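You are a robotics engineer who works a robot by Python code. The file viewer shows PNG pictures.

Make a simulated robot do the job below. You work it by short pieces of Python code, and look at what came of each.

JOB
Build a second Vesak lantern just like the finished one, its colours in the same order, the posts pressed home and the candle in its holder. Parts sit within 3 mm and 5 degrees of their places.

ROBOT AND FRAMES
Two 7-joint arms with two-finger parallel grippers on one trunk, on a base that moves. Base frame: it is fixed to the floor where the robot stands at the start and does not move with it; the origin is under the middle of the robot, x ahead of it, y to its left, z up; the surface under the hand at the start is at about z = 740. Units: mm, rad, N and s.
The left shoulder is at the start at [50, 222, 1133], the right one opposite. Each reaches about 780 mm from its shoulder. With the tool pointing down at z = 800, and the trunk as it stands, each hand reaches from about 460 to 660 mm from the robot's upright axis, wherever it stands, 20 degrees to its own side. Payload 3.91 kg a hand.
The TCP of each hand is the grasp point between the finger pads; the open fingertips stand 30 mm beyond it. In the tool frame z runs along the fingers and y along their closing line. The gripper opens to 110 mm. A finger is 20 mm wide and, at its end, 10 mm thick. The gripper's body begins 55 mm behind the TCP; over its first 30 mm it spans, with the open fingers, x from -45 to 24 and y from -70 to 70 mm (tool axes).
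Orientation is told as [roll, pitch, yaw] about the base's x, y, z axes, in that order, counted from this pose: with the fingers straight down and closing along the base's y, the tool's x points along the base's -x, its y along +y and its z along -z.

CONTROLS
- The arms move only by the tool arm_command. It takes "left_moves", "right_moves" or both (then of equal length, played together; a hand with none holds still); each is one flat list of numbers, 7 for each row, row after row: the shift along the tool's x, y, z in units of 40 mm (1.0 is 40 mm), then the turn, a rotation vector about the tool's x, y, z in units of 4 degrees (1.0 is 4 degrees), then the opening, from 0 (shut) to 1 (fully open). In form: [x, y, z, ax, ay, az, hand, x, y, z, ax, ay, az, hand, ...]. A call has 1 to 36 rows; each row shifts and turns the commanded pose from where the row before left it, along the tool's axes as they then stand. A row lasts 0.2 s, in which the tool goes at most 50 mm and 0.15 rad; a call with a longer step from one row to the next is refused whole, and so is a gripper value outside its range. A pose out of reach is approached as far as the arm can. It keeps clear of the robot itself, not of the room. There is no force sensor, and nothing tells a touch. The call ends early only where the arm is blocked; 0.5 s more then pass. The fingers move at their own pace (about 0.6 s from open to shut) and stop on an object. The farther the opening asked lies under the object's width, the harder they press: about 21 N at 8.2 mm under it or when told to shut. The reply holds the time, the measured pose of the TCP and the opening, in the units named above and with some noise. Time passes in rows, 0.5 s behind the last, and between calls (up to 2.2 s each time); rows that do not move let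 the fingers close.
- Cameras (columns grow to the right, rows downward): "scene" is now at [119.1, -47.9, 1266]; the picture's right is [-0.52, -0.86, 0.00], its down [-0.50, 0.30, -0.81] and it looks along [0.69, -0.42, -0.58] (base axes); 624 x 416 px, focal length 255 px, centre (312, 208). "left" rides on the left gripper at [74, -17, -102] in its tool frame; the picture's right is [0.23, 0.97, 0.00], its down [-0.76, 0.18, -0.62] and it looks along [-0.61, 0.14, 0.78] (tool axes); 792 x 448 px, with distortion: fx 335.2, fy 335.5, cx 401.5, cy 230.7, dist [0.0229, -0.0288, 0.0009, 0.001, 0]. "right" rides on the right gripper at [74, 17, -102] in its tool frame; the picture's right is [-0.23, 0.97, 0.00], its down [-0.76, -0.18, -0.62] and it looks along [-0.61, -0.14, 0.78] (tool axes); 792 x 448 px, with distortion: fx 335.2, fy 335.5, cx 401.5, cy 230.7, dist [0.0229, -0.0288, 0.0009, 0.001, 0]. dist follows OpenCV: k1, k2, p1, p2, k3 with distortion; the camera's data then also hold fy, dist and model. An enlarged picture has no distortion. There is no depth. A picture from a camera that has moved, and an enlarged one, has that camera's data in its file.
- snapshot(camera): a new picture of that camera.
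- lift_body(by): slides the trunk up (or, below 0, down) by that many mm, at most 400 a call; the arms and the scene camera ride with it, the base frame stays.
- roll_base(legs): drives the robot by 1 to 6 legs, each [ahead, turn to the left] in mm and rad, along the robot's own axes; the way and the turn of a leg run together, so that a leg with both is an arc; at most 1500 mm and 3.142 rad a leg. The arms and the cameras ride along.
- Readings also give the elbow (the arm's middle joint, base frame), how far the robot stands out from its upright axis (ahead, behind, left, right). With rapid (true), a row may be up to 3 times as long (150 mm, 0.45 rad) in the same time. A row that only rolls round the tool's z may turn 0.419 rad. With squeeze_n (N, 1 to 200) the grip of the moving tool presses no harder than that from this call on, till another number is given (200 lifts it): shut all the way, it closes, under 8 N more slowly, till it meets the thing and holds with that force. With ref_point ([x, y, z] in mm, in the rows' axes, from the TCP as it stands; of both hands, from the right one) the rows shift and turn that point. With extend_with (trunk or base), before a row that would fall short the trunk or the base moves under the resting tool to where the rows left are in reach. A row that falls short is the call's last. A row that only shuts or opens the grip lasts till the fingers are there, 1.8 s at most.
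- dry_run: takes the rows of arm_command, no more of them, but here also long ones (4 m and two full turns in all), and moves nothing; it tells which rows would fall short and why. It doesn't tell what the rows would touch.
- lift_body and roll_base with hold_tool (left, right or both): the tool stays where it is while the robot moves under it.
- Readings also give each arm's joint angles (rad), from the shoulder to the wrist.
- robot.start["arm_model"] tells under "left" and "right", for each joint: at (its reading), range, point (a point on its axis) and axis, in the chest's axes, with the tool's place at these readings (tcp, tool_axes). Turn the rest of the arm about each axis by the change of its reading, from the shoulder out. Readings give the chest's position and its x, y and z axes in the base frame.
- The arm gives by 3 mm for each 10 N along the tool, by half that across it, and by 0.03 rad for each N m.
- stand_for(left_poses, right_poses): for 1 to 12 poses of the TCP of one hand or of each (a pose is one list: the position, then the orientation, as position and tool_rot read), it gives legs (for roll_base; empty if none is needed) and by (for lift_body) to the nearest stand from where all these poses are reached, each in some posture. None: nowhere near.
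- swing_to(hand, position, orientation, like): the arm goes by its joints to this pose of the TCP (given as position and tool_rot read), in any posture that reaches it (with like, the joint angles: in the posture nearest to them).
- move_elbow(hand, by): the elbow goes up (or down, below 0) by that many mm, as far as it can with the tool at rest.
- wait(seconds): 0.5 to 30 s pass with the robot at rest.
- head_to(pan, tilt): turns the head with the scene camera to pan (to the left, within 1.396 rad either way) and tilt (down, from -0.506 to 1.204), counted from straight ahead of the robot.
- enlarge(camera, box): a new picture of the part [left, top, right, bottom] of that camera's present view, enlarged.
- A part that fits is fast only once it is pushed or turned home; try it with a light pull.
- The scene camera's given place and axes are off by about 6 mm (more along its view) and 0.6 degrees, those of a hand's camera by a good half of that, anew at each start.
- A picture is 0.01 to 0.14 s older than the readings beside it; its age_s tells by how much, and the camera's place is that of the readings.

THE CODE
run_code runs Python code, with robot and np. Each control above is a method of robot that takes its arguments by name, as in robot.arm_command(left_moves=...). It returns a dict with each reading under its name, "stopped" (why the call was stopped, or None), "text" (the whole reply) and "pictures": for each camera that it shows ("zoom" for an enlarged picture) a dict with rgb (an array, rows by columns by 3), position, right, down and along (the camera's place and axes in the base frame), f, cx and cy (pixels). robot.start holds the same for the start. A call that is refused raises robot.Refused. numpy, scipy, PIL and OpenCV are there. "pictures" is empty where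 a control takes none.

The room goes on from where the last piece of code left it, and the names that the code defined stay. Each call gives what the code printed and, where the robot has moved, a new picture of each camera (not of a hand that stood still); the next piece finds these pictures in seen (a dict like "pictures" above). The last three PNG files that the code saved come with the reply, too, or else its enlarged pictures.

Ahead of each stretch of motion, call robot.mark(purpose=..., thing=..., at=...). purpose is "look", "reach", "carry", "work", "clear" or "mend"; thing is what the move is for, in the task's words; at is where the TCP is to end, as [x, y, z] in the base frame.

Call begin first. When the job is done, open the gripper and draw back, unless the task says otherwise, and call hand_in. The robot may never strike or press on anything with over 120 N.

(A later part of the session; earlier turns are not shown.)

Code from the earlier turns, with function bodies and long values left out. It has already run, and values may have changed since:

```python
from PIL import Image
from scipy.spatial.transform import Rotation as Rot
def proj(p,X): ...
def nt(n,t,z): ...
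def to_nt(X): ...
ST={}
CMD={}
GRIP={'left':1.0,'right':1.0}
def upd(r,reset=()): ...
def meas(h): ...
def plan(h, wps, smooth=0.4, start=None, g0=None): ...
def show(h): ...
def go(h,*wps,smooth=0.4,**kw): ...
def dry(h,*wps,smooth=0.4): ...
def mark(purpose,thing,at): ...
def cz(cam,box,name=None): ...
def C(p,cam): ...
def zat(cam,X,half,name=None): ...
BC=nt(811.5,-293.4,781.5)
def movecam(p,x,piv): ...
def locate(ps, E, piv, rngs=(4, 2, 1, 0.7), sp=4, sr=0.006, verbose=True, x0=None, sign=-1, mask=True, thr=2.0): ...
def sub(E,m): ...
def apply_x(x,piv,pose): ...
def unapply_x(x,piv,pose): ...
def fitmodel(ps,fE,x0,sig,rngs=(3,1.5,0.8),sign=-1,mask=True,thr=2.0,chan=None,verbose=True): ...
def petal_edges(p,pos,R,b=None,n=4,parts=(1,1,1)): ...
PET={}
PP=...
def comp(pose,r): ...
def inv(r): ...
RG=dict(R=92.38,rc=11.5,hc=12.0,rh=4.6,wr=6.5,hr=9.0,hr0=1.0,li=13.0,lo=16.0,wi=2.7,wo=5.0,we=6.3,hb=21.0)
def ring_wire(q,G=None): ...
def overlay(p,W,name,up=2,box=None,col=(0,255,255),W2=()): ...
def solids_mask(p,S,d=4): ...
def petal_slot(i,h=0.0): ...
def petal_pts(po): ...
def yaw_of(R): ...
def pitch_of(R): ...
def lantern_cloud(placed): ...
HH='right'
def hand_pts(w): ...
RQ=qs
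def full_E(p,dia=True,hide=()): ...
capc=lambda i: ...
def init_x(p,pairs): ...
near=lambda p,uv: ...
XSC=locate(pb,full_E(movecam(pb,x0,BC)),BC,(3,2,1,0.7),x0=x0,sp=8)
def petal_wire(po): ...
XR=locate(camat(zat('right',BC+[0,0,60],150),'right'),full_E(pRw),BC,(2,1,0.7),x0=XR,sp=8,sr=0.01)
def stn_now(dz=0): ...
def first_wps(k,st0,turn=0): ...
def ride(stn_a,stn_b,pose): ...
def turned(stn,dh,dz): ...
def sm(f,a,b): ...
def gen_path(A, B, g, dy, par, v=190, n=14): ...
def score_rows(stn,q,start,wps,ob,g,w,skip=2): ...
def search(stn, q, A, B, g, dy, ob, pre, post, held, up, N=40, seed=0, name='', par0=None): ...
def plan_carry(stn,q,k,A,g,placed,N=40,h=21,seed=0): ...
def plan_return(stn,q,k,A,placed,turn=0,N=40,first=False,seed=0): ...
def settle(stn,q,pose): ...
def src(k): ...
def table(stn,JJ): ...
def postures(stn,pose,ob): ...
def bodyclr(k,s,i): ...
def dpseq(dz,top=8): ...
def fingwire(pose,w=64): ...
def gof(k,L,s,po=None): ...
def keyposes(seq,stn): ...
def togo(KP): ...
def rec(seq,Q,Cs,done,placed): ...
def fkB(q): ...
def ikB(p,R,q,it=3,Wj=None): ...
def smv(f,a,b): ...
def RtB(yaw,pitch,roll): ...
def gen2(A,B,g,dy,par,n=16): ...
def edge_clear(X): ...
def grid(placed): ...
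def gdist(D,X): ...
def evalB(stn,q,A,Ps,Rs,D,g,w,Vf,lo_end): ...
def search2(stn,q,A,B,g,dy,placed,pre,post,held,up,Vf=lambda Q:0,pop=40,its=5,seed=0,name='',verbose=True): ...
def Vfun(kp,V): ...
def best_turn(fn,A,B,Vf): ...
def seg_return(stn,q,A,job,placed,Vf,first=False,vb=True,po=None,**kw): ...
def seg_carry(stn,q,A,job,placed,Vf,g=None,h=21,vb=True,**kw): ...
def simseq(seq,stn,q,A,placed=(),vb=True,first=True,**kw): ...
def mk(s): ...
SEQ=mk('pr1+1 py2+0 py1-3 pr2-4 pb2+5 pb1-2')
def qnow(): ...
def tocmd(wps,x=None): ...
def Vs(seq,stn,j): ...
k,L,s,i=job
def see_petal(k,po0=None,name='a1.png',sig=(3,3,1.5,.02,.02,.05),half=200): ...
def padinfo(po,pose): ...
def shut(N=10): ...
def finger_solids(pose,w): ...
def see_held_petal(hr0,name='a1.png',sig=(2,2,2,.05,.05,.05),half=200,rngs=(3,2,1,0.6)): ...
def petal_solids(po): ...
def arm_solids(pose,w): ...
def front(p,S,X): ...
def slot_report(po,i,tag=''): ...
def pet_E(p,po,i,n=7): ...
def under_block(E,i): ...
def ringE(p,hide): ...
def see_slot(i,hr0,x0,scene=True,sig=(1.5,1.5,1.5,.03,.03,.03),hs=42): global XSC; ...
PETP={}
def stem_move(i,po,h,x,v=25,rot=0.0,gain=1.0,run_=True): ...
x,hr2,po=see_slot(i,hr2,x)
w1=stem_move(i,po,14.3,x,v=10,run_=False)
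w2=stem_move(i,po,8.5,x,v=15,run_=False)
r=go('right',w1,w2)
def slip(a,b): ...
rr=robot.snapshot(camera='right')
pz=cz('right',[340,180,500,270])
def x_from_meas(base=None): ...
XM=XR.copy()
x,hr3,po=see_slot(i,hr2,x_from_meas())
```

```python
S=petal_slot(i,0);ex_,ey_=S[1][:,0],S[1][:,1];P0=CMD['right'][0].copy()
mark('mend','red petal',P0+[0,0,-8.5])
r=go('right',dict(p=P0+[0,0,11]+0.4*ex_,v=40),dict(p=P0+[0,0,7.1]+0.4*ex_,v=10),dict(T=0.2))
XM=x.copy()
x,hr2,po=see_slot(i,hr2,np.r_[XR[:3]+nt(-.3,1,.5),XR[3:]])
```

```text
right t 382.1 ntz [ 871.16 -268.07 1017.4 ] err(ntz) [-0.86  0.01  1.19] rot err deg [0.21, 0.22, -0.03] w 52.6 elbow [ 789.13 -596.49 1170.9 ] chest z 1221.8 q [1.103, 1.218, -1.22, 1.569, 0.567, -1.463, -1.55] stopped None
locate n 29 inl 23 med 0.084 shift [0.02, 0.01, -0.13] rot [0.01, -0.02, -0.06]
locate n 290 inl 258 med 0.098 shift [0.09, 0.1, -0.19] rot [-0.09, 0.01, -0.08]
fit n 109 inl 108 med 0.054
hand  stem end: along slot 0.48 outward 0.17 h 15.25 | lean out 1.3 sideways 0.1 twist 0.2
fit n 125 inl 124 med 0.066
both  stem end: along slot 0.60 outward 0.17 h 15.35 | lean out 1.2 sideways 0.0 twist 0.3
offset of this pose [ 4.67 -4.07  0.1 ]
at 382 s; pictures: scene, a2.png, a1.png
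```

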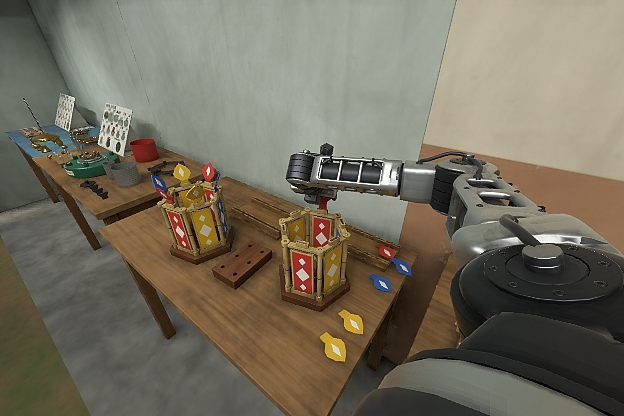

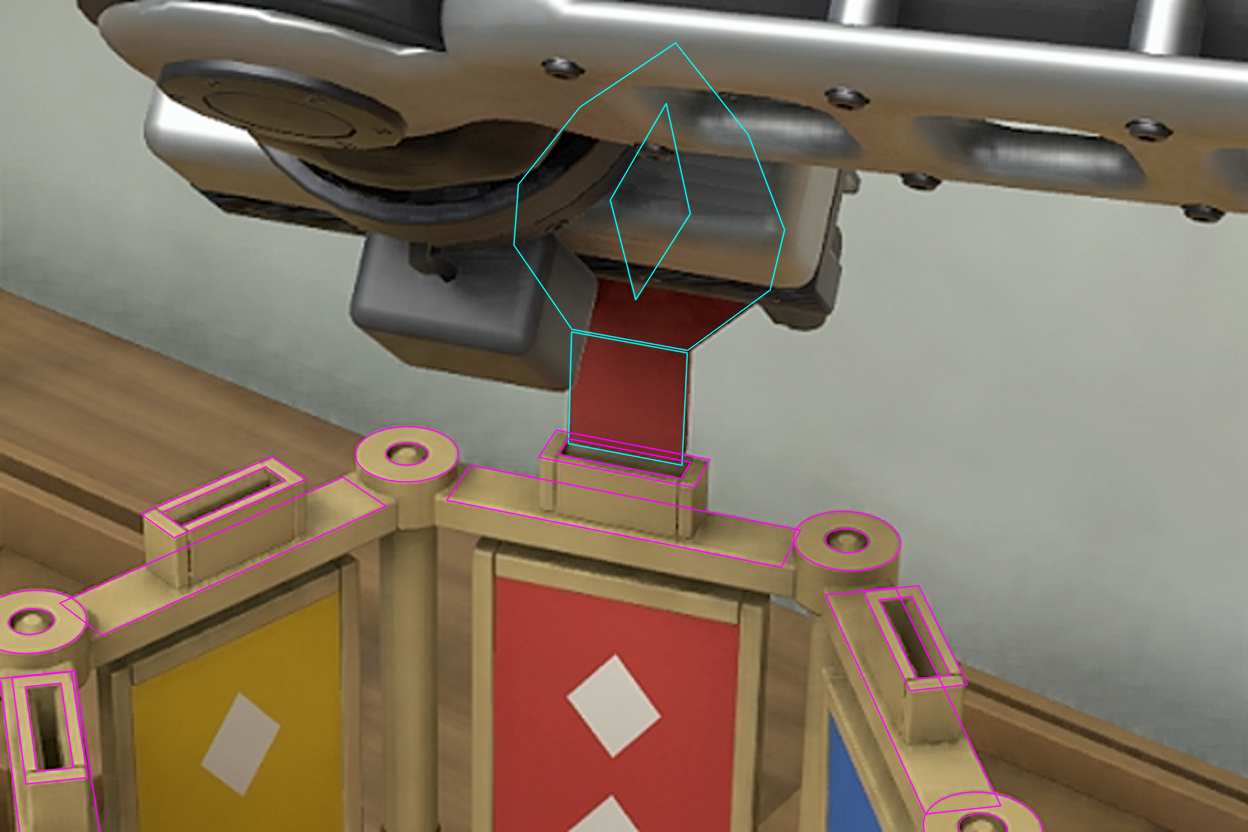

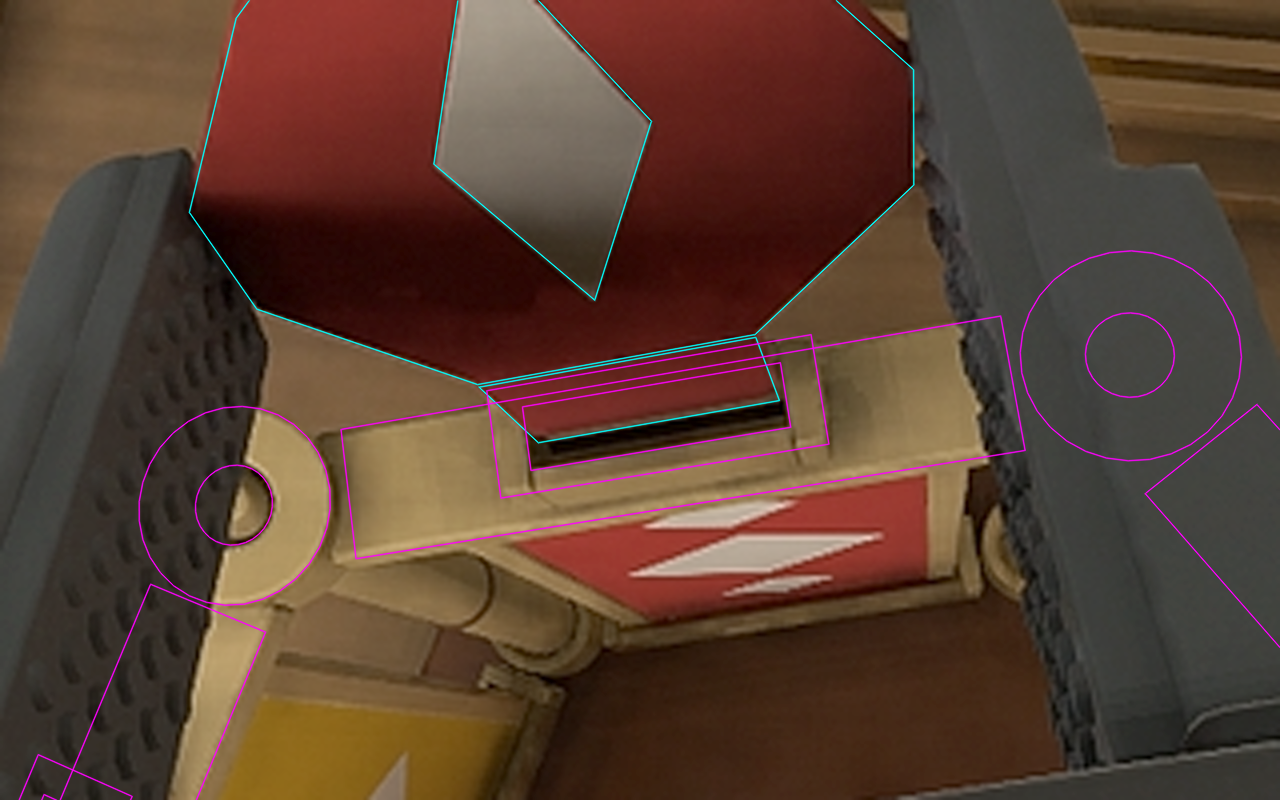

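```python
def closeups(i,hs=14,hw=50):
    X=petal_slot(i,0)[0]-[0,0,10]
    pz=zat('scene',unapply_x(XSC,BC,(X,np.eye(3)))[0],hs);Image.fromarray(pz['rgb']).resize((1248,832),Image.BICUBIC).save('a2.png')
    pz=zat('right',unapply_x(XR,BC,(X,np.eye(3)))[0],hw);Image.fromarray(np.clip((pz['rgb']/255.)**0.7*255,0,255).astype(np.uint8)).resize((1584,896),Image.BICUBIC).save('a1.png')
closeups(i)
```

```text
at 382 s; pictures: a2.png, a1.png
```

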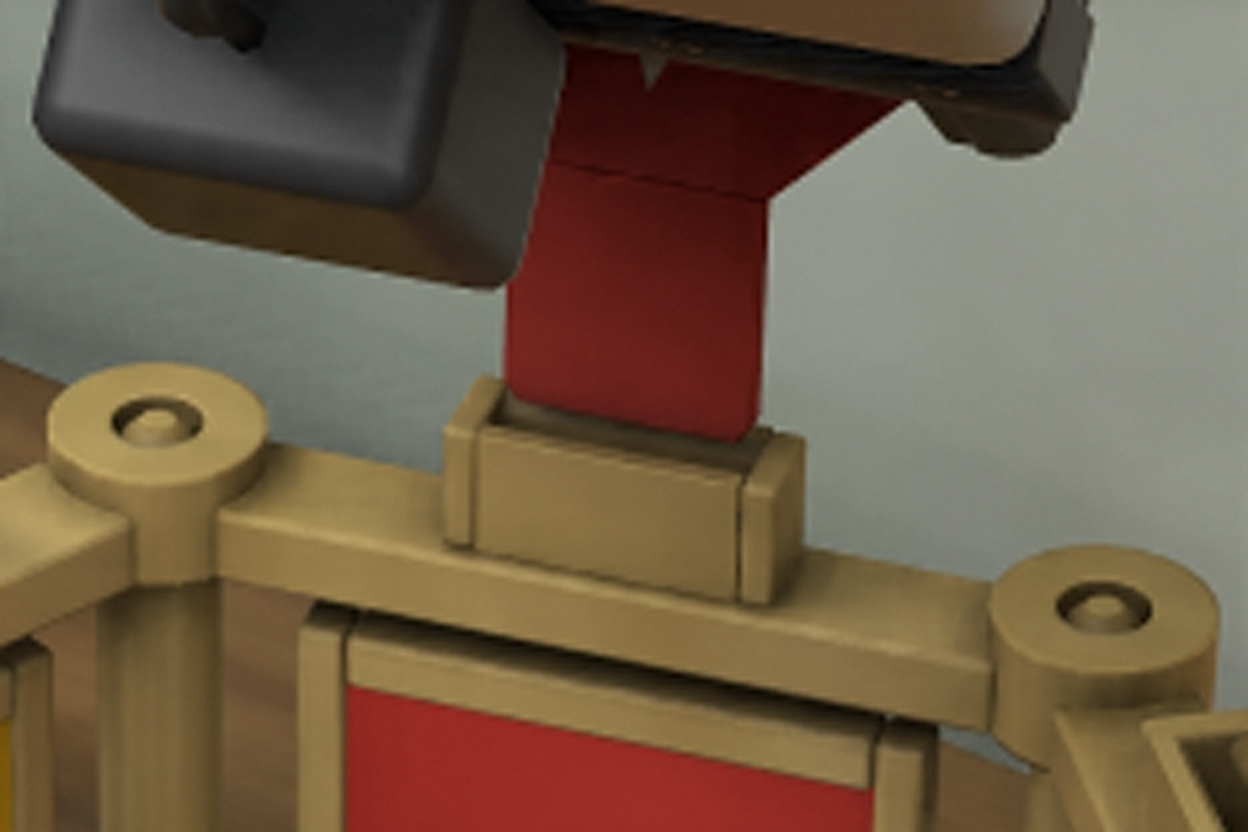

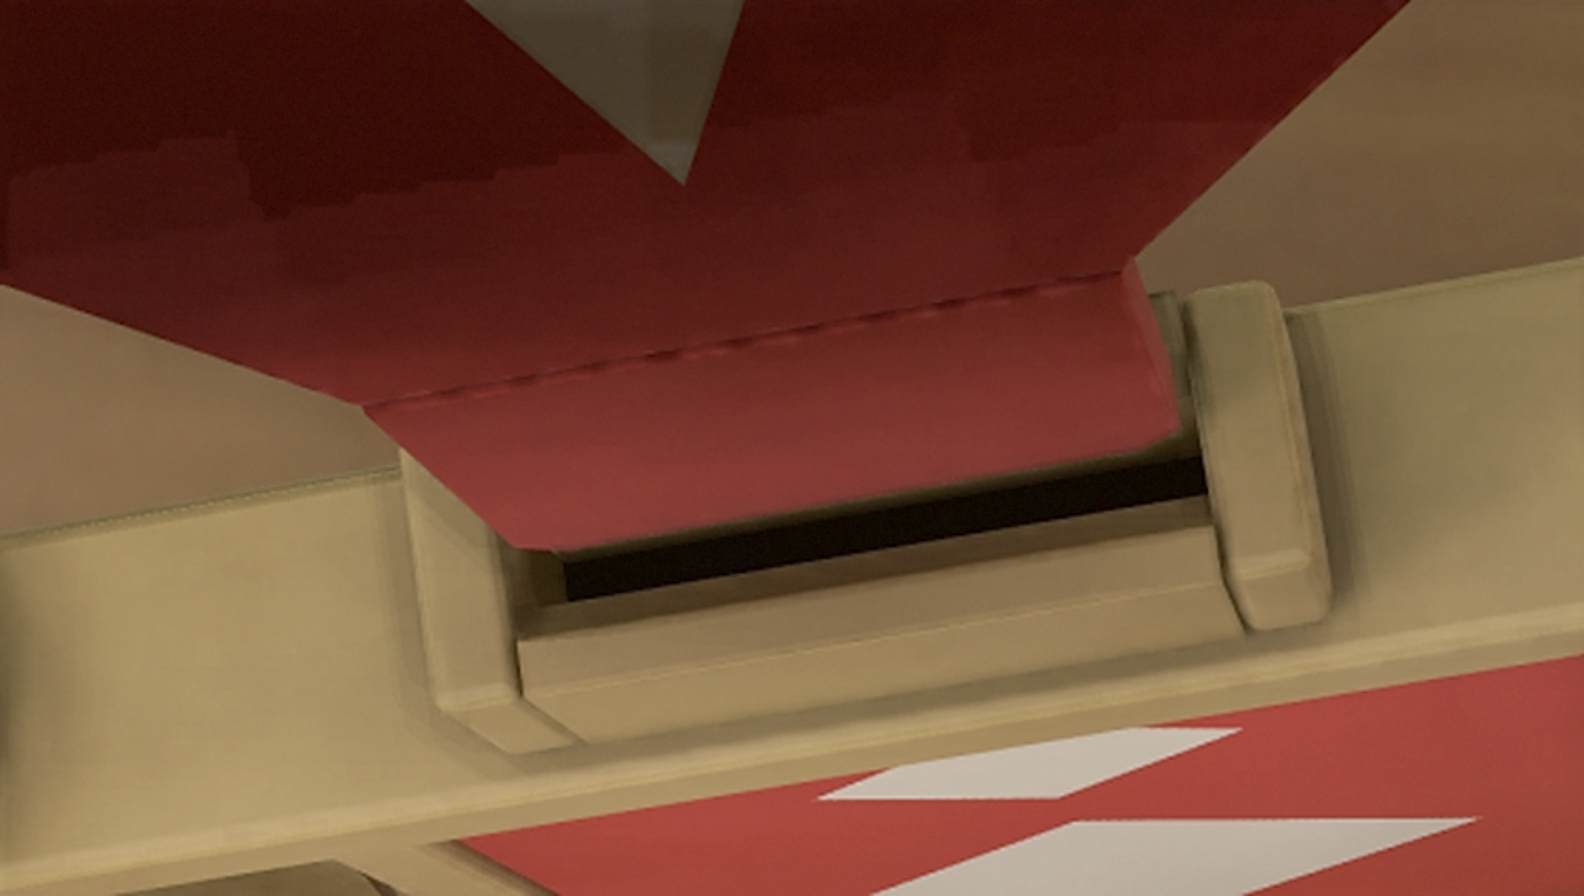

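```python
for j in range(6):
    S_=petal_slot(j,0);best=min(range(6),key=lambda k_:np.linalg.norm(RQ[0]+RQ[1]@[80*np.cos(k_*np.pi/3),80*np.sin(k_*np.pi/3),0]-S_[0]))
    a=best*np.pi/3;c_=RQ[0]+RQ[1]@[80*np.cos(a),80*np.sin(a),RG['hr']+PP['Ls']];print(j,best,(S_[1].T@(c_-S_[0])).round(2),np.degrees(np.arcsin((RQ[1]@[np.cos(a),np.sin(a),0])@S_[1][:,0])).round(2))
```

```text
0 4 [-0.07 -0.22  0.26] 0.09
1 3 [ 0.22 -0.28  0.34] 0.09
2 2 [ 0.41 -0.06  0.32] 0.09
3 1 [0.32 0.22 0.22] 0.09
4 0 [0.04 0.27 0.14] 0.09
5 5 [-0.16  0.06  0.16] 0.09
at 382 s; pictures: none, as the robot has not moved
```

```python
def petal_slot(i,h=0.0):
    a=((4-i)%6)*np.pi/3;Y=RQ[1]@[np.cos(a),np.sin(a),0];Z=RQ[1][:,2]
    return RQ[0]+80*Y+(RG['hr']+PP['Ls']+h)*Z,np.array([np.cross(Y,Z),Y,Z]).T
slot_report(po,i)
mark('carry','red petal',CMD['right'][0]+[0,0,-15])
r=go('right',dict(p=CMD['right'][0]+[0,0,-4]-0.1*ex_,v=10),dict(T=0.2))
def xnow(xp,mp,cp):
    # carries the last camera-based correction over by the change in the tracking error
    m=meas('right');T0=apply_x(xp,BC,cp);dR=m[1]@mp[1].T;T=(T0[0]+m[0]-mp[0],dR@T0[1]);Rr=T[1]@CMD['right'][1].T
    return np.r_[T[0]-BC-Rr@(CMD['right'][0]-BC),Rot.from_matrix(Rr).as_rotvec()]
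closeups(i)
```

```text
stem end: along slot 0.37 outward 0.43 h 15.01 | lean out 1.3 sideways 0.0 twist 0.4
right t 383.4 ntz [ 872.23 -268.23 1012.9 ] err(ntz) [ 0.25 -0.25  0.69] rot err deg [0.14, 0.19, -0.12] w 52.6 elbow [ 788.64 -592.86 1173.  ] chest z 1221.8 q [1.094, 1.215, -1.222, 1.566, 0.562, -1.456, -1.541] stopped None
at 383 s; pictures: scene, right, a2.png, a1.png
```

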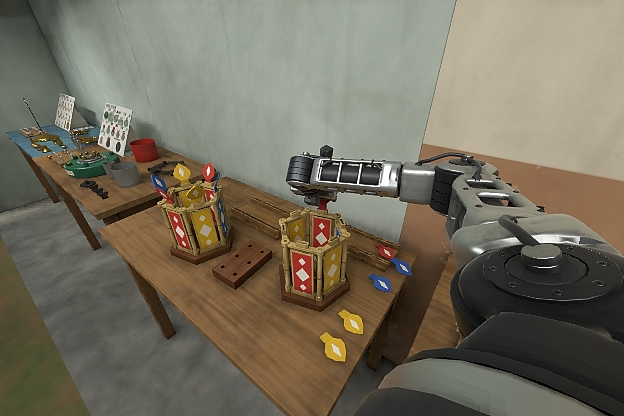

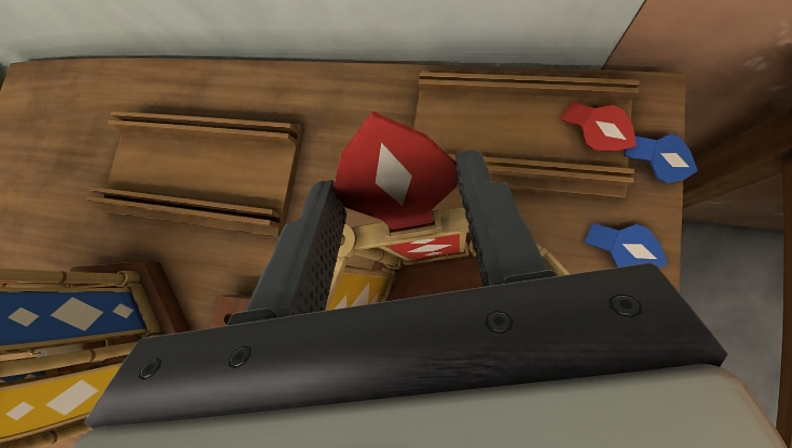

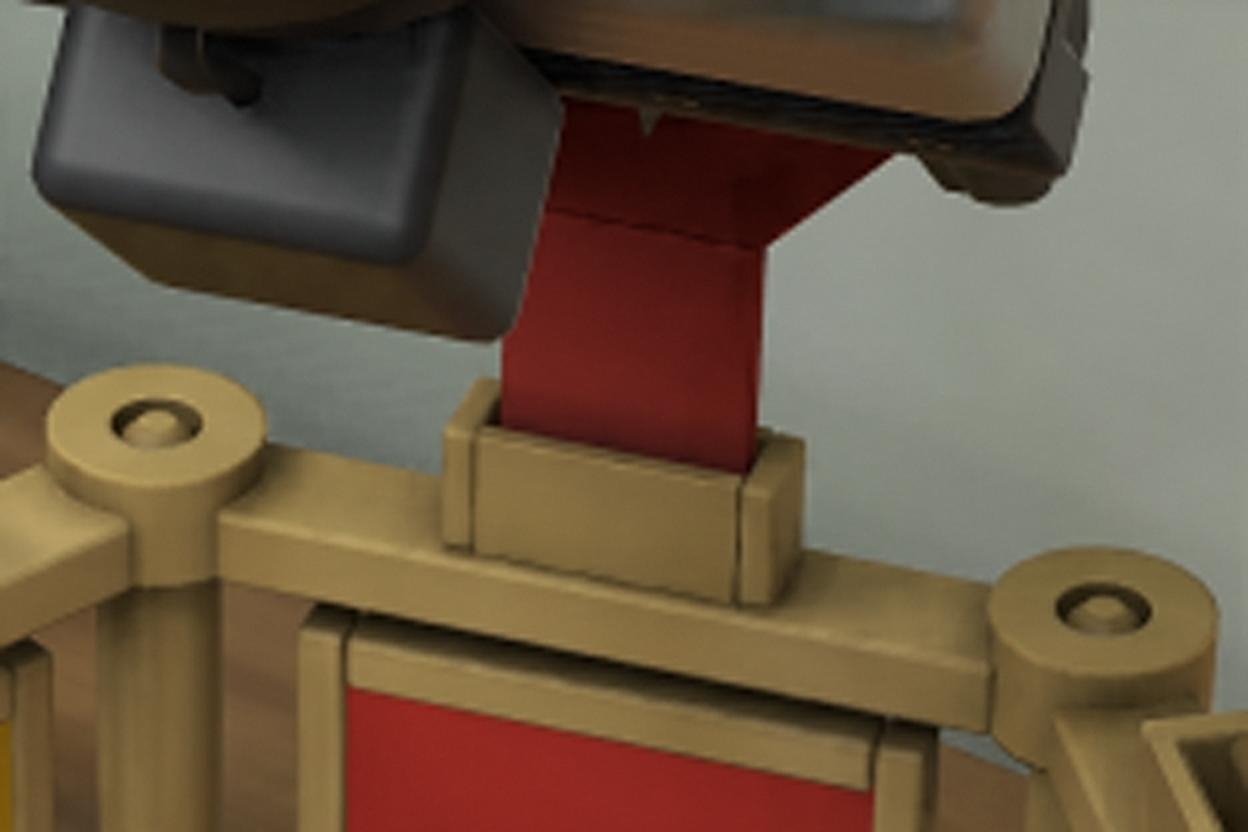

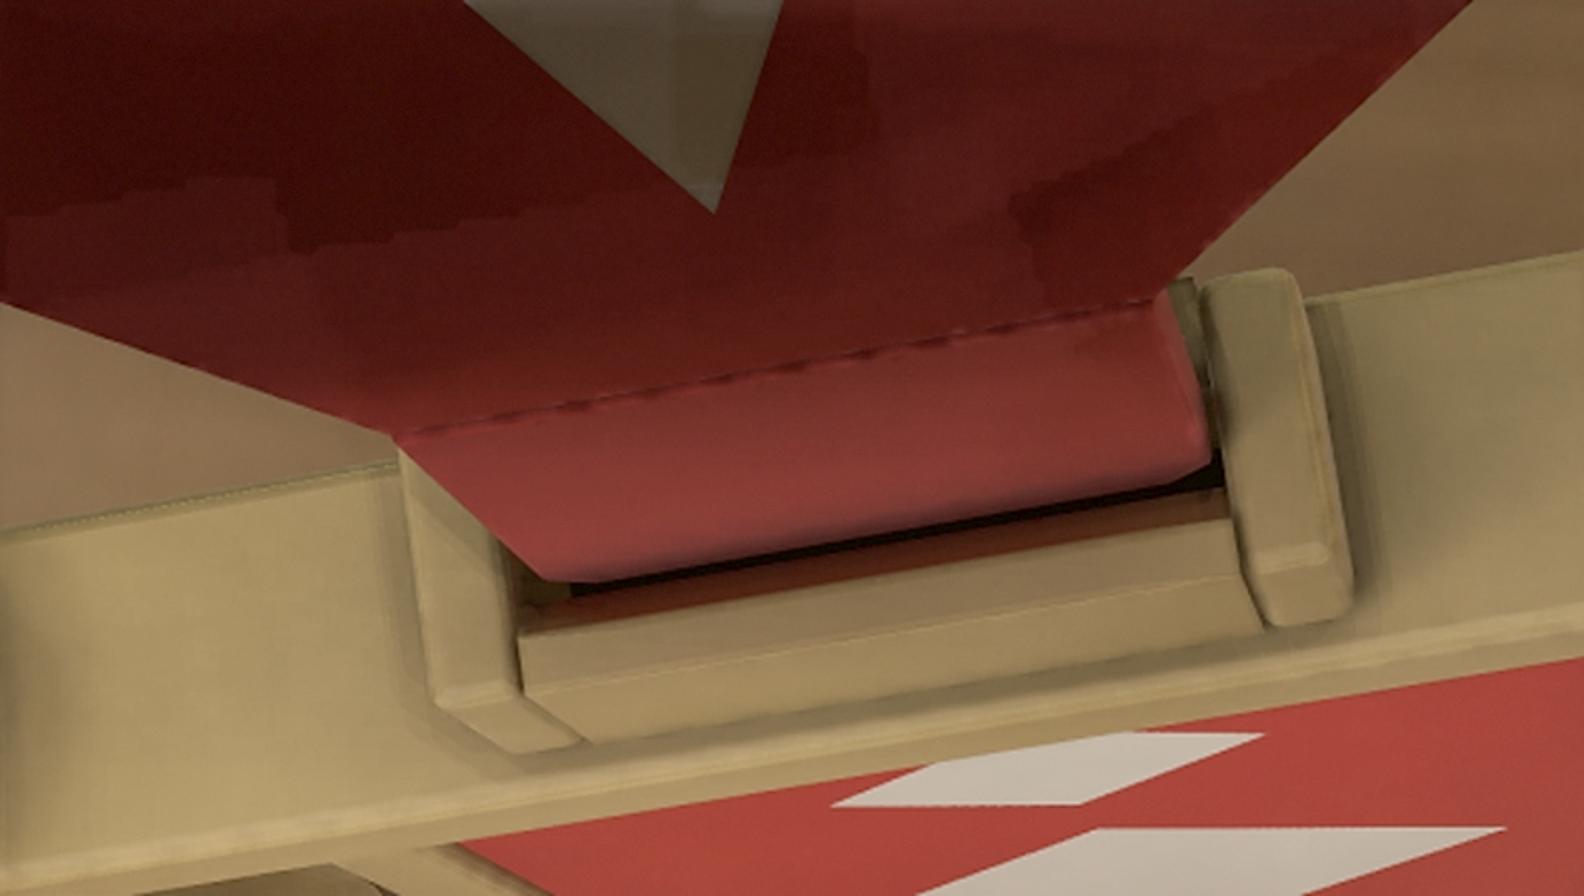

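```python
x,hr3,po=see_slot(i,hr2,x);slip(hr2,hr3)
e,a=slot_report(po,i);h_=e[2]+PP['Ls']
r=go('right',dict(p=CMD['right'][0]-[0,0,h_-0.3]-0.5*e[0]*ex_-0.7*(e[1]+0.15)*ey_,v=15),dict(T=0.2))
x,hr4,po=see_slot(i,hr3,x);slip(hr3,hr4)
```

```text
locate n 21 inl 15 med 0.098 shift [0.04, 0.05, -0.25] rot [-0.01, -0.01, 0.02]
locate n 278 inl 248 med 0.098 shift [0.13, -0.0, -0.19] rot [-0.08, 0.0, -0.09]
fit n 98 inl 98 med 0.04
hand  stem end: along slot 0.21 outward 0.72 h 10.38 | lean out 1.2 sideways 0.1 twist 0.4
fit n 106 inl 106 med 0.059
both  stem end: along slot 0.30 outward 0.72 h 10.40 | lean out 1.2 sideways 0.1 twist 0.5
offset of this pose [ 4.93 -3.97 -0.76]
slip in grip (tool) [ 0.16  0.04 -0.2 ] [0.06 0.12 0.03]
 stem end: along slot 0.30 outward 0.72 h 10.40 | lean out 1.2 sideways 0.1 twist 0.5
right t 385.0 ntz [ 870.75 -268.15 1003.3 ] err(ntz) [-0.6  -0.11  1.19] rot err deg [0.39, 0.04, 0.04] w 52.6 elbow [ 789.74 -593.33 1167.4 ] chest z 1221.9 q [1.075, 1.21, -1.229, 1.557, 0.548, -1.436, -1.522] stopped None
locate n 16 inl 15 med 0.1 shift [0.02, 0.05, -0.15] rot [-0.0, -0.0, 0.0]
locate n 235 inl 219 med 0.099 shift [0.34, 0.25, -0.22] rot [-0.1, -0.02, -0.1]
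fit n 89 inl 89 med 0.036
hand  stem end: along slot -0.32 outward 0.38 h 0.34 | lean out 2.2 sideways 0.4 twist 0.4
offset of this pose [ 6.   -3.42 -1.01]
slip in grip (tool) [-0.09 -0.17 -0.52] [ 0.13 -1.01  0.29]
at 385 s; pictures: scene, right, a2.png, a1.png
```

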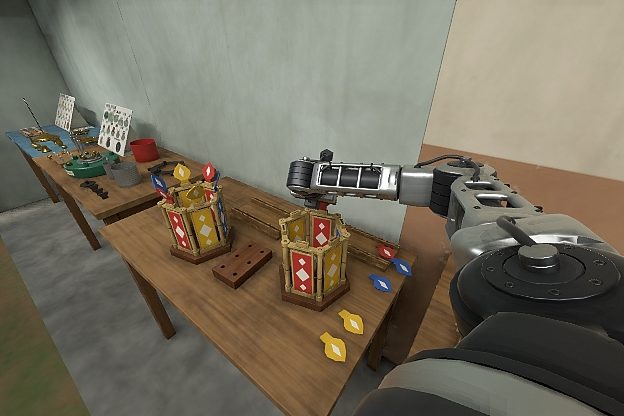

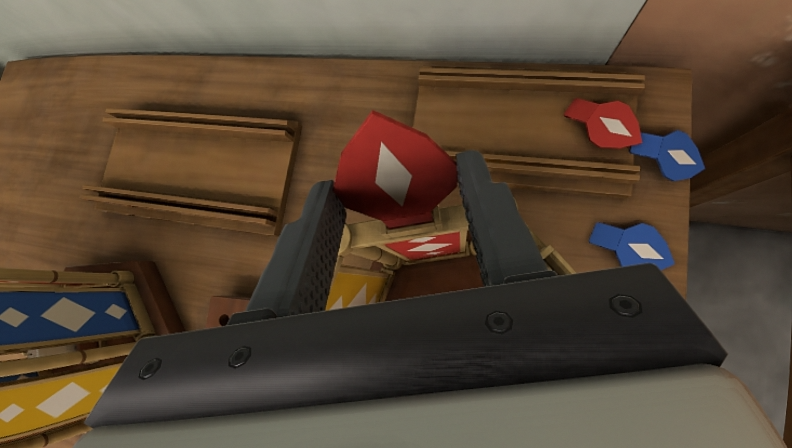

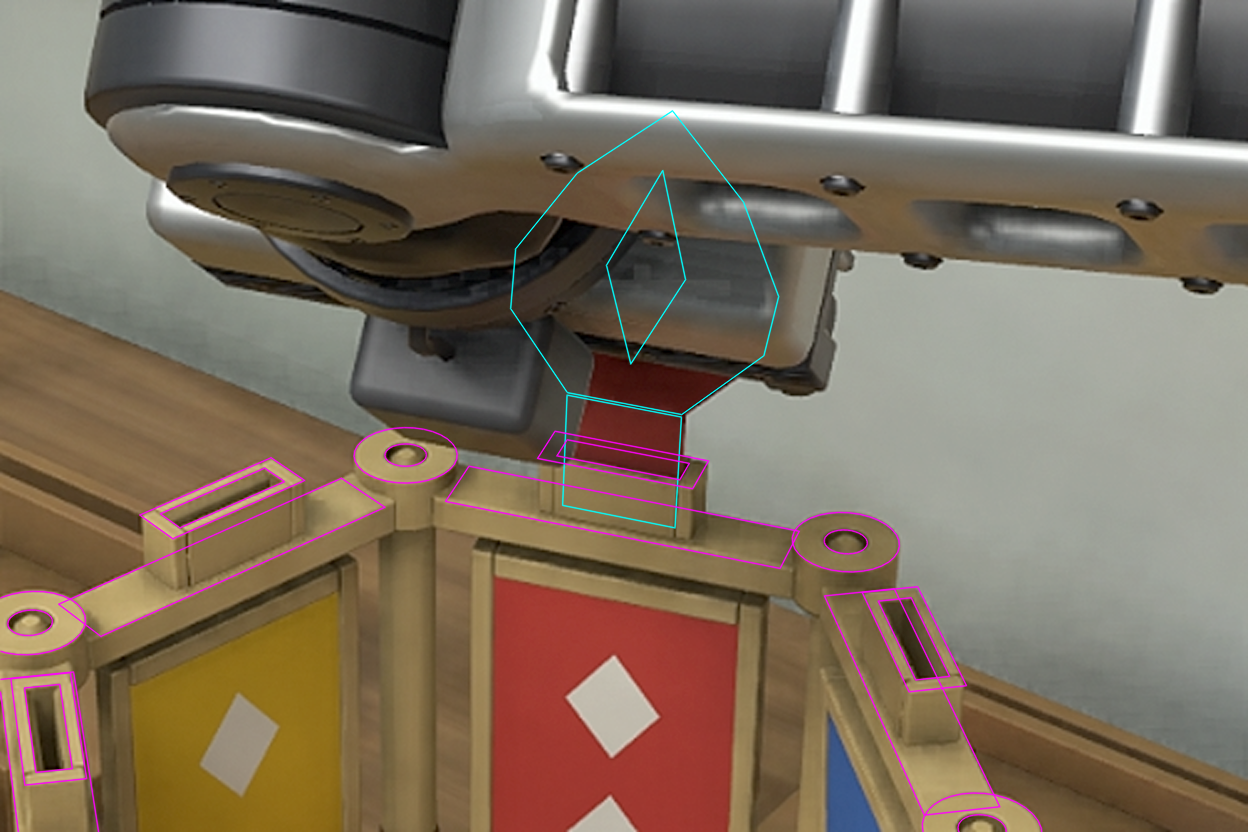

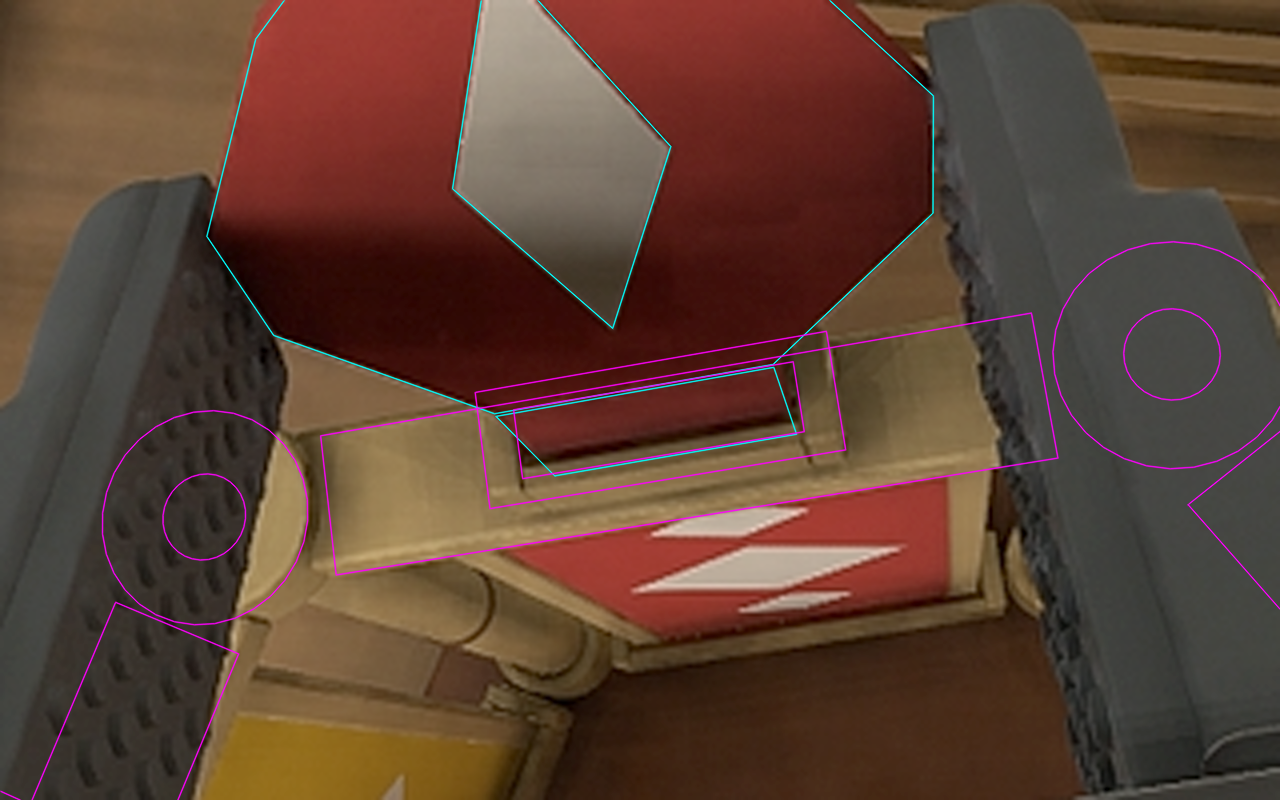

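```python
mark('clear','red petal',CMD['right'][0]-CMD['right'][1][:,2]*26+[0,0,14])
def open_(gv=0.58):
    r=upd(robot.arm_command(right_moves=[0,0,0,0,0,0,gv]));GRIP['right']=gv;show('right');return r
r=open_()
x,hr5,po=see_slot(i,hr4,x,sig=(1.5,1.5,1.5,.05,.05,.05));slip(hr4,hr5)
```

```text
right t 385.7 ntz [ 869.72 -268.53 1003.4 ] err(ntz) [-1.64 -0.49  1.29] rot err deg [0.15, 0.14, -0.23] w 64.0 elbow [ 788.55 -591.02 1172.8 ] chest z 1221.8 q [1.075, 1.208, -1.23, 1.557, 0.55, -1.438, -1.522] stopped None
locate n 28 inl 18 med 0.175 shift [0.04, 0.02, -0.02] rot [-0.01, -0.02, 0.07]
locate n 227 inl 205 med 0.1 shift [0.29, 0.14, -0.37] rot [-0.08, 0.01, -0.1]
fit n 108 inl 108 med 0.051
hand  stem end: along slot -0.12 outward 0.17 h 0.72 | lean out 3.8 sideways -0.2 twist 0.2
offset of this pose [ 5.51 -3.75 -1.68]
slip in grip (tool) [ 1.44 -0.16  0.12] [-0.57 -1.63 -0.1 ]
at 386 s; pictures: scene, right, a2.png, a1.png
```

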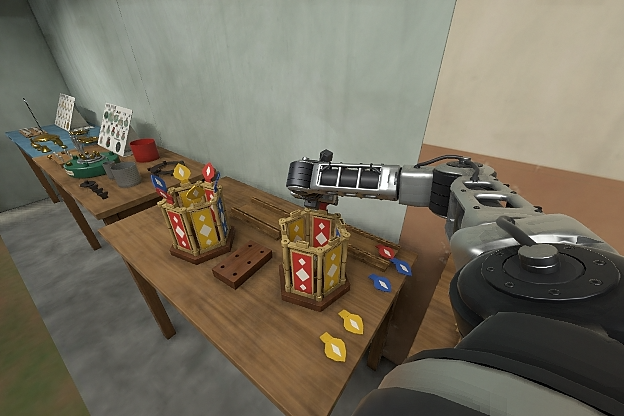

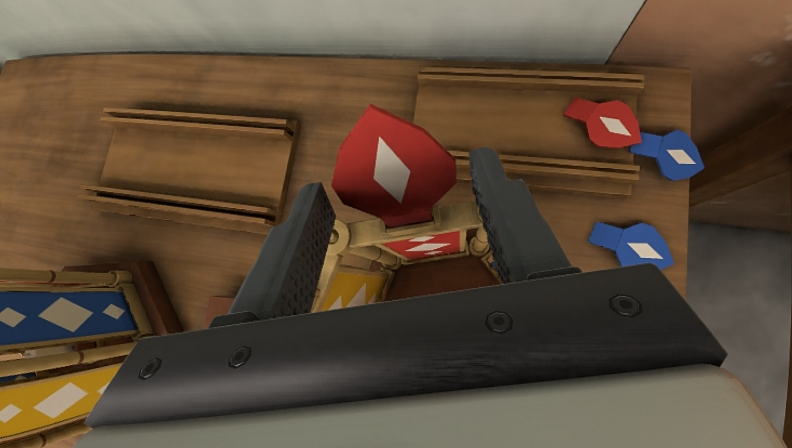

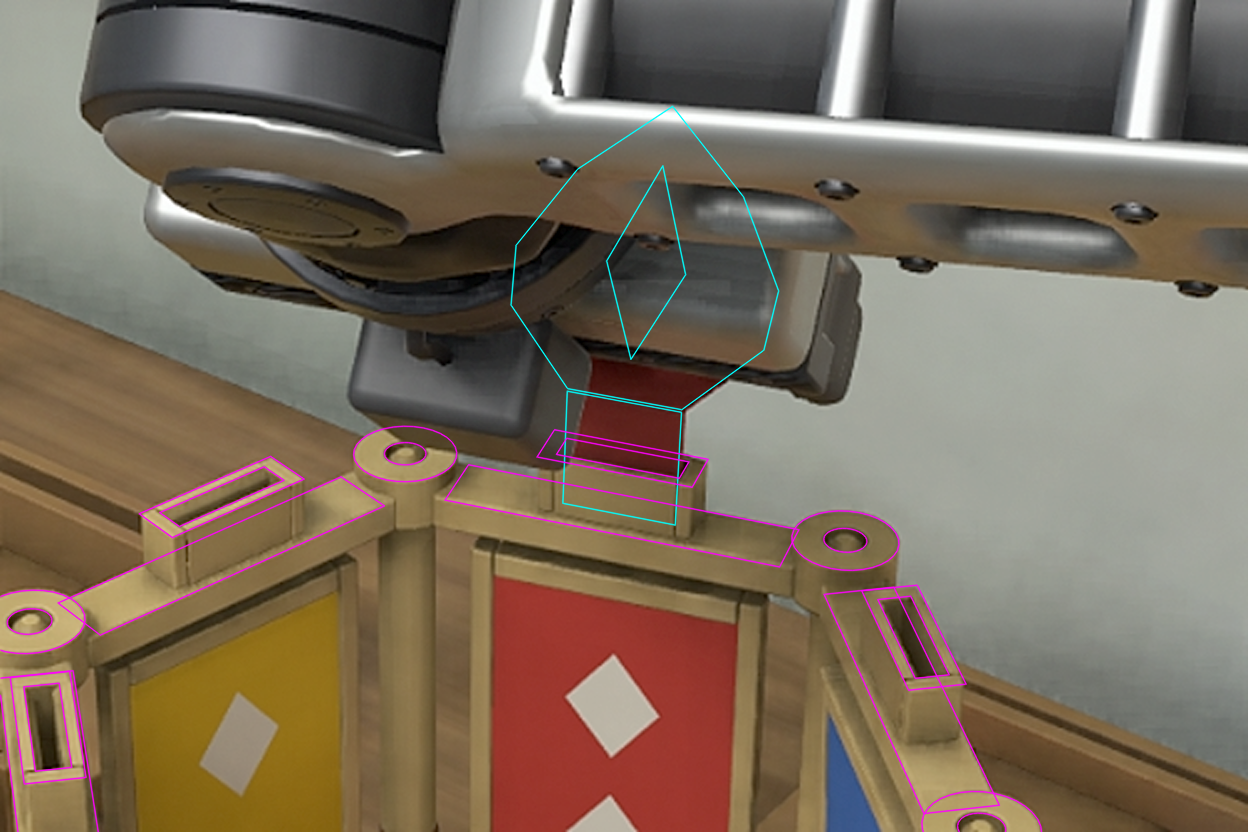

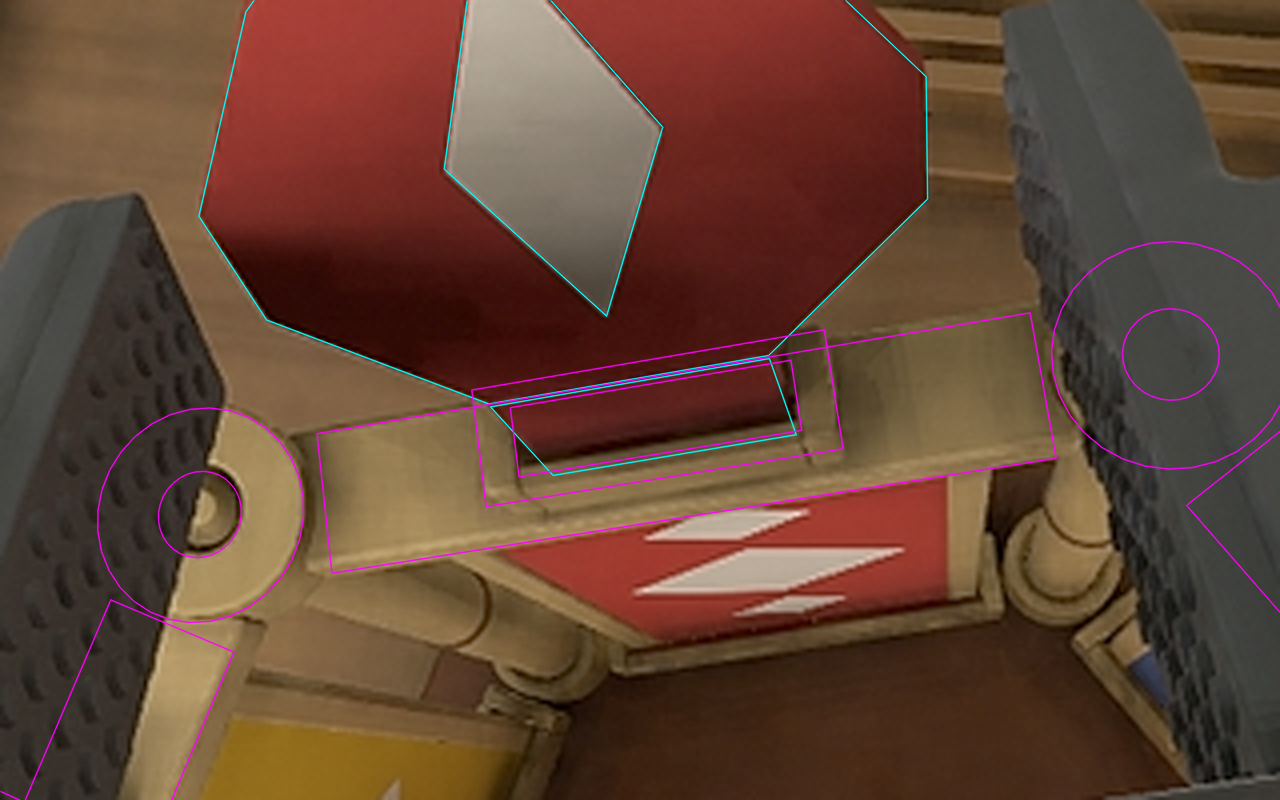

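```python
PETP[1]=po;DONEP=[1];SEQ=SEQ[1:];job=SEQ[0];k,L,s,i=job
_lc=lantern_cloud
def keyposes(seq,stn):
    out=[];placed=list(DONEP)
    for k,L,s,i in seq:
        g=gof(k,L,s);ob=lantern_cloud(placed)
        out+=[postures(stn,comp(PET[k],g),ob),postures(stn,comp(petal_slot(i,15),g),ob)];placed=placed+[i]
    return out
stn=stn_now()
wps,qe,c=seg_return(stn,qnow(),apply_x(XR,BC,CMD['right']),job,DONEP,Vs(SEQ[:3],stn,0),pop=70,its=8)
wc=tocmd(wps);r=dry('right',*wc)
for w in wc[::2]+wc[-1:]: print(to_nt(w['p']).round(),round(yaw_of(w['R'])),round(pitch_of(w['R'])))
def finecheck(wps,g=None,w=64,placed=None):
    placed=DONEP if placed is None else placed
    A=apply_x(XR,BC,CMD['right']);pl=plan(HH,wps,0.4,start=A,g0=0.5);HPs,FPs=hand_pts(w);S=np.vstack([FPs,petal_pts(inv(g))]) if g is not None else FPs
    ob=lantern_cloud(placed);print('rows: body',[int(ob.query(HPs@R.T+P)[0].min()) for P,R,_ in pl]);print('rows: fing',[int(ob.query(S@R.T+P)[0].min()) for P,R,_ in pl])
finecheck(wps)
```

```text
to py2  c 6.3 T 4.0 dy -124 body 81 fing 27 room 58 | e 0.0 v 1.0 m 0.18/0.35 arm 196 | e 0.0 v 1.0 m 0.18/0.35 arm 196 [0.6, 1.45, -1.63, 2.16, 0.19, -0.8, 1.62] [813.0, -683.0, 1175.0]
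dry 24 every row is in reach
[ 853. -274. 1033.] -161 -48
[ 852. -273. 1035.] -160 -48
[ 839. -293. 1040.] -167 -42
[ 813. -336. 1043.] 175 -31
[ 778. -386. 1018.] 145 -15
[ 738. -428.  968.] 112 4
[ 700. -454.  909.] 88 18
[ 674. -469.  859.] 76 23
[ 664. -472.  839.] 74 24
[ 664. -472.  804.] 74 24
rows: body [69, 82, 89, 93, 95, 98, 101, 105, 107, 107, 106, 103, 100, 96, 91, 84, 78, 75, 77, 86, 100, 107, 108, 108]
rows: fing [4, 11, 24, 35, 44, 48, 50, 42, 37, 37, 34, 38, 32, 25, 26, 24, 35, 49, 63, 78, 93, 87, 81, 80]
at 386 s; pictures: scene
```

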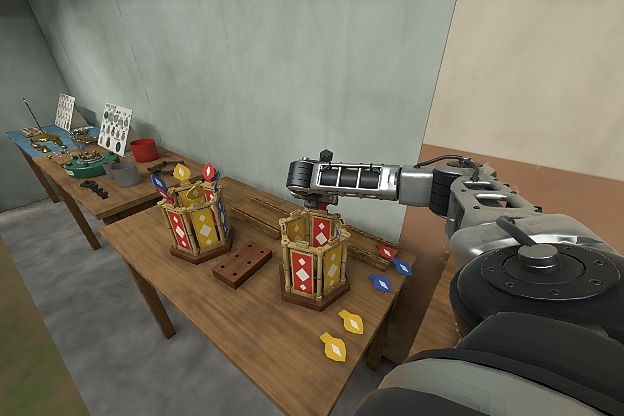

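```python
mark('reach','yellow petal',unapply_x(XR,BC,comp(PET[k],gof(k,L,s)))[0])
r=go('right',*wc);print('predicted',qe.round(2))
def scene_petals(idx,name='a2.png',hs=52):
    global XSC
    piv=RQ[0]+[0,0,25];pz=C(zat('scene',unapply_x(XSC,BC,(piv+[0,0,10],np.eye(3)))[0],hs),'scene');pq=movecam(pz,XSC,BC)
    tool=apply_x(XR,BC,CMD['right']);S=front(pq,arm_solids(tool,ST['right_width']),piv)
    allp=[s_ for j in DONEP for s_ in petal_solids(PETP[j])]
    dx=locate(pq,ringE(pq,S+allp),piv,(3,2,1,0.6),sp=2,sr=0.003,mask=False,thr=2.5);pq=movecam(pq,dx,piv)
    for j in idx:
        po0=PETP[j];oth=[s_ for m in DONEP if m!=j and np.linalg.norm(PETP[m][0]-pq['position'])<np.linalg.norm(po0[0]-pq['position']) for s_ in petal_solids(PETP[m])]
        m=solids_mask(pq,S+oth,3);E=petal_edges(pq,*po0,n=8);uv=proj(pq,E[0]);keep=~m[np.clip(uv[:,1],0,415).astype(int),np.clip(uv[:,0],0,623).astype(int)]&~under_block(E,j)
        if keep.sum()<20: print(j,'hidden');continue
        end=po0[0]+po0[1]@[0,0,-PP['Ls']];Sj=petal_slot(j,0)
        def pose(y):
            dR=Rot.from_rotvec(Sj[1]@y[3:]).as_matrix();return end+Sj[1]@y[:3]+dR@(po0[0]-end),dR@po0[1]
        y=fitmodel(pq,lambda p_,y:sub(petal_edges(p_,*pose(y),n=8),keep),np.zeros(6),(.5,.3,1,.04,.02,.02),(2.5,1.5,1,0.6),sign=0,thr=4,mask=False)
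        PETP[j]=pose(y);slot_report(PETP[j],j,'slot %d'%j)
    overlay(pq,[w for j in idx for w in petal_wire(PETP[j])],name,2,W2=ring_wire(RQ)[::5])
    return pq
pq=scene_petals([1])
p,po=see_petal(k,sig=(3,3,0.3,.005,.005,.05))
G=comp(po,gof(k,L,s,po));overlay(p,petal_wire(po),'a1.png',2,W2=fingwire(G))
print('grasp',to_nt(G[0]),'from hover',to_nt(G[0]-CMD['right'][0]))
```

```text
right t 390.9 ntz [ 664.45 -472.05  803.6 ] err(ntz) [ 0.11 -0.19 -0.01] rot err deg [0.04, -0.14, 0.12] w 64.0 elbow [ 807.78 -678.12 1178.1 ] chest z 1221.8 q [0.539, 1.457, -1.562, 2.162, 0.192, -0.799, 1.606] stopped None
predicted [ 0.6   1.45 -1.63  2.16  0.19 -0.8   1.62]
locate n 531 inl 489 med 0.096 shift [-0.12, -0.14, 0.14] rot [-0.05, -0.02, -0.05]
fit n 111 inl 110 med 0.071
slot 1 stem end: along slot -0.11 outward 0.04 h 0.64 | lean out 2.8 sideways 0.4 twist 0.5
fit n 95 inl 82 med 0.112
shift [0.22 0.52 0.13] turn [-0.2   0.04  0.06]
py2 joint [ 672.58 -442.72  748.02] tip [ 657.14 -498.35  740.83] wide [ 639.64 -460.55  744.76] [ 691.62 -474.99  744.81] stem end [ 690.49 -422.37  740.46] [ 667.75 -416.05  740.44] bearing -106 stem pitch 17 roll -0
grasp [ 664.58 -471.45  771.83] from hover [  0.24   0.41 -31.78]
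at 391 s; pictures: scene, right, a2.png, a1.png
```

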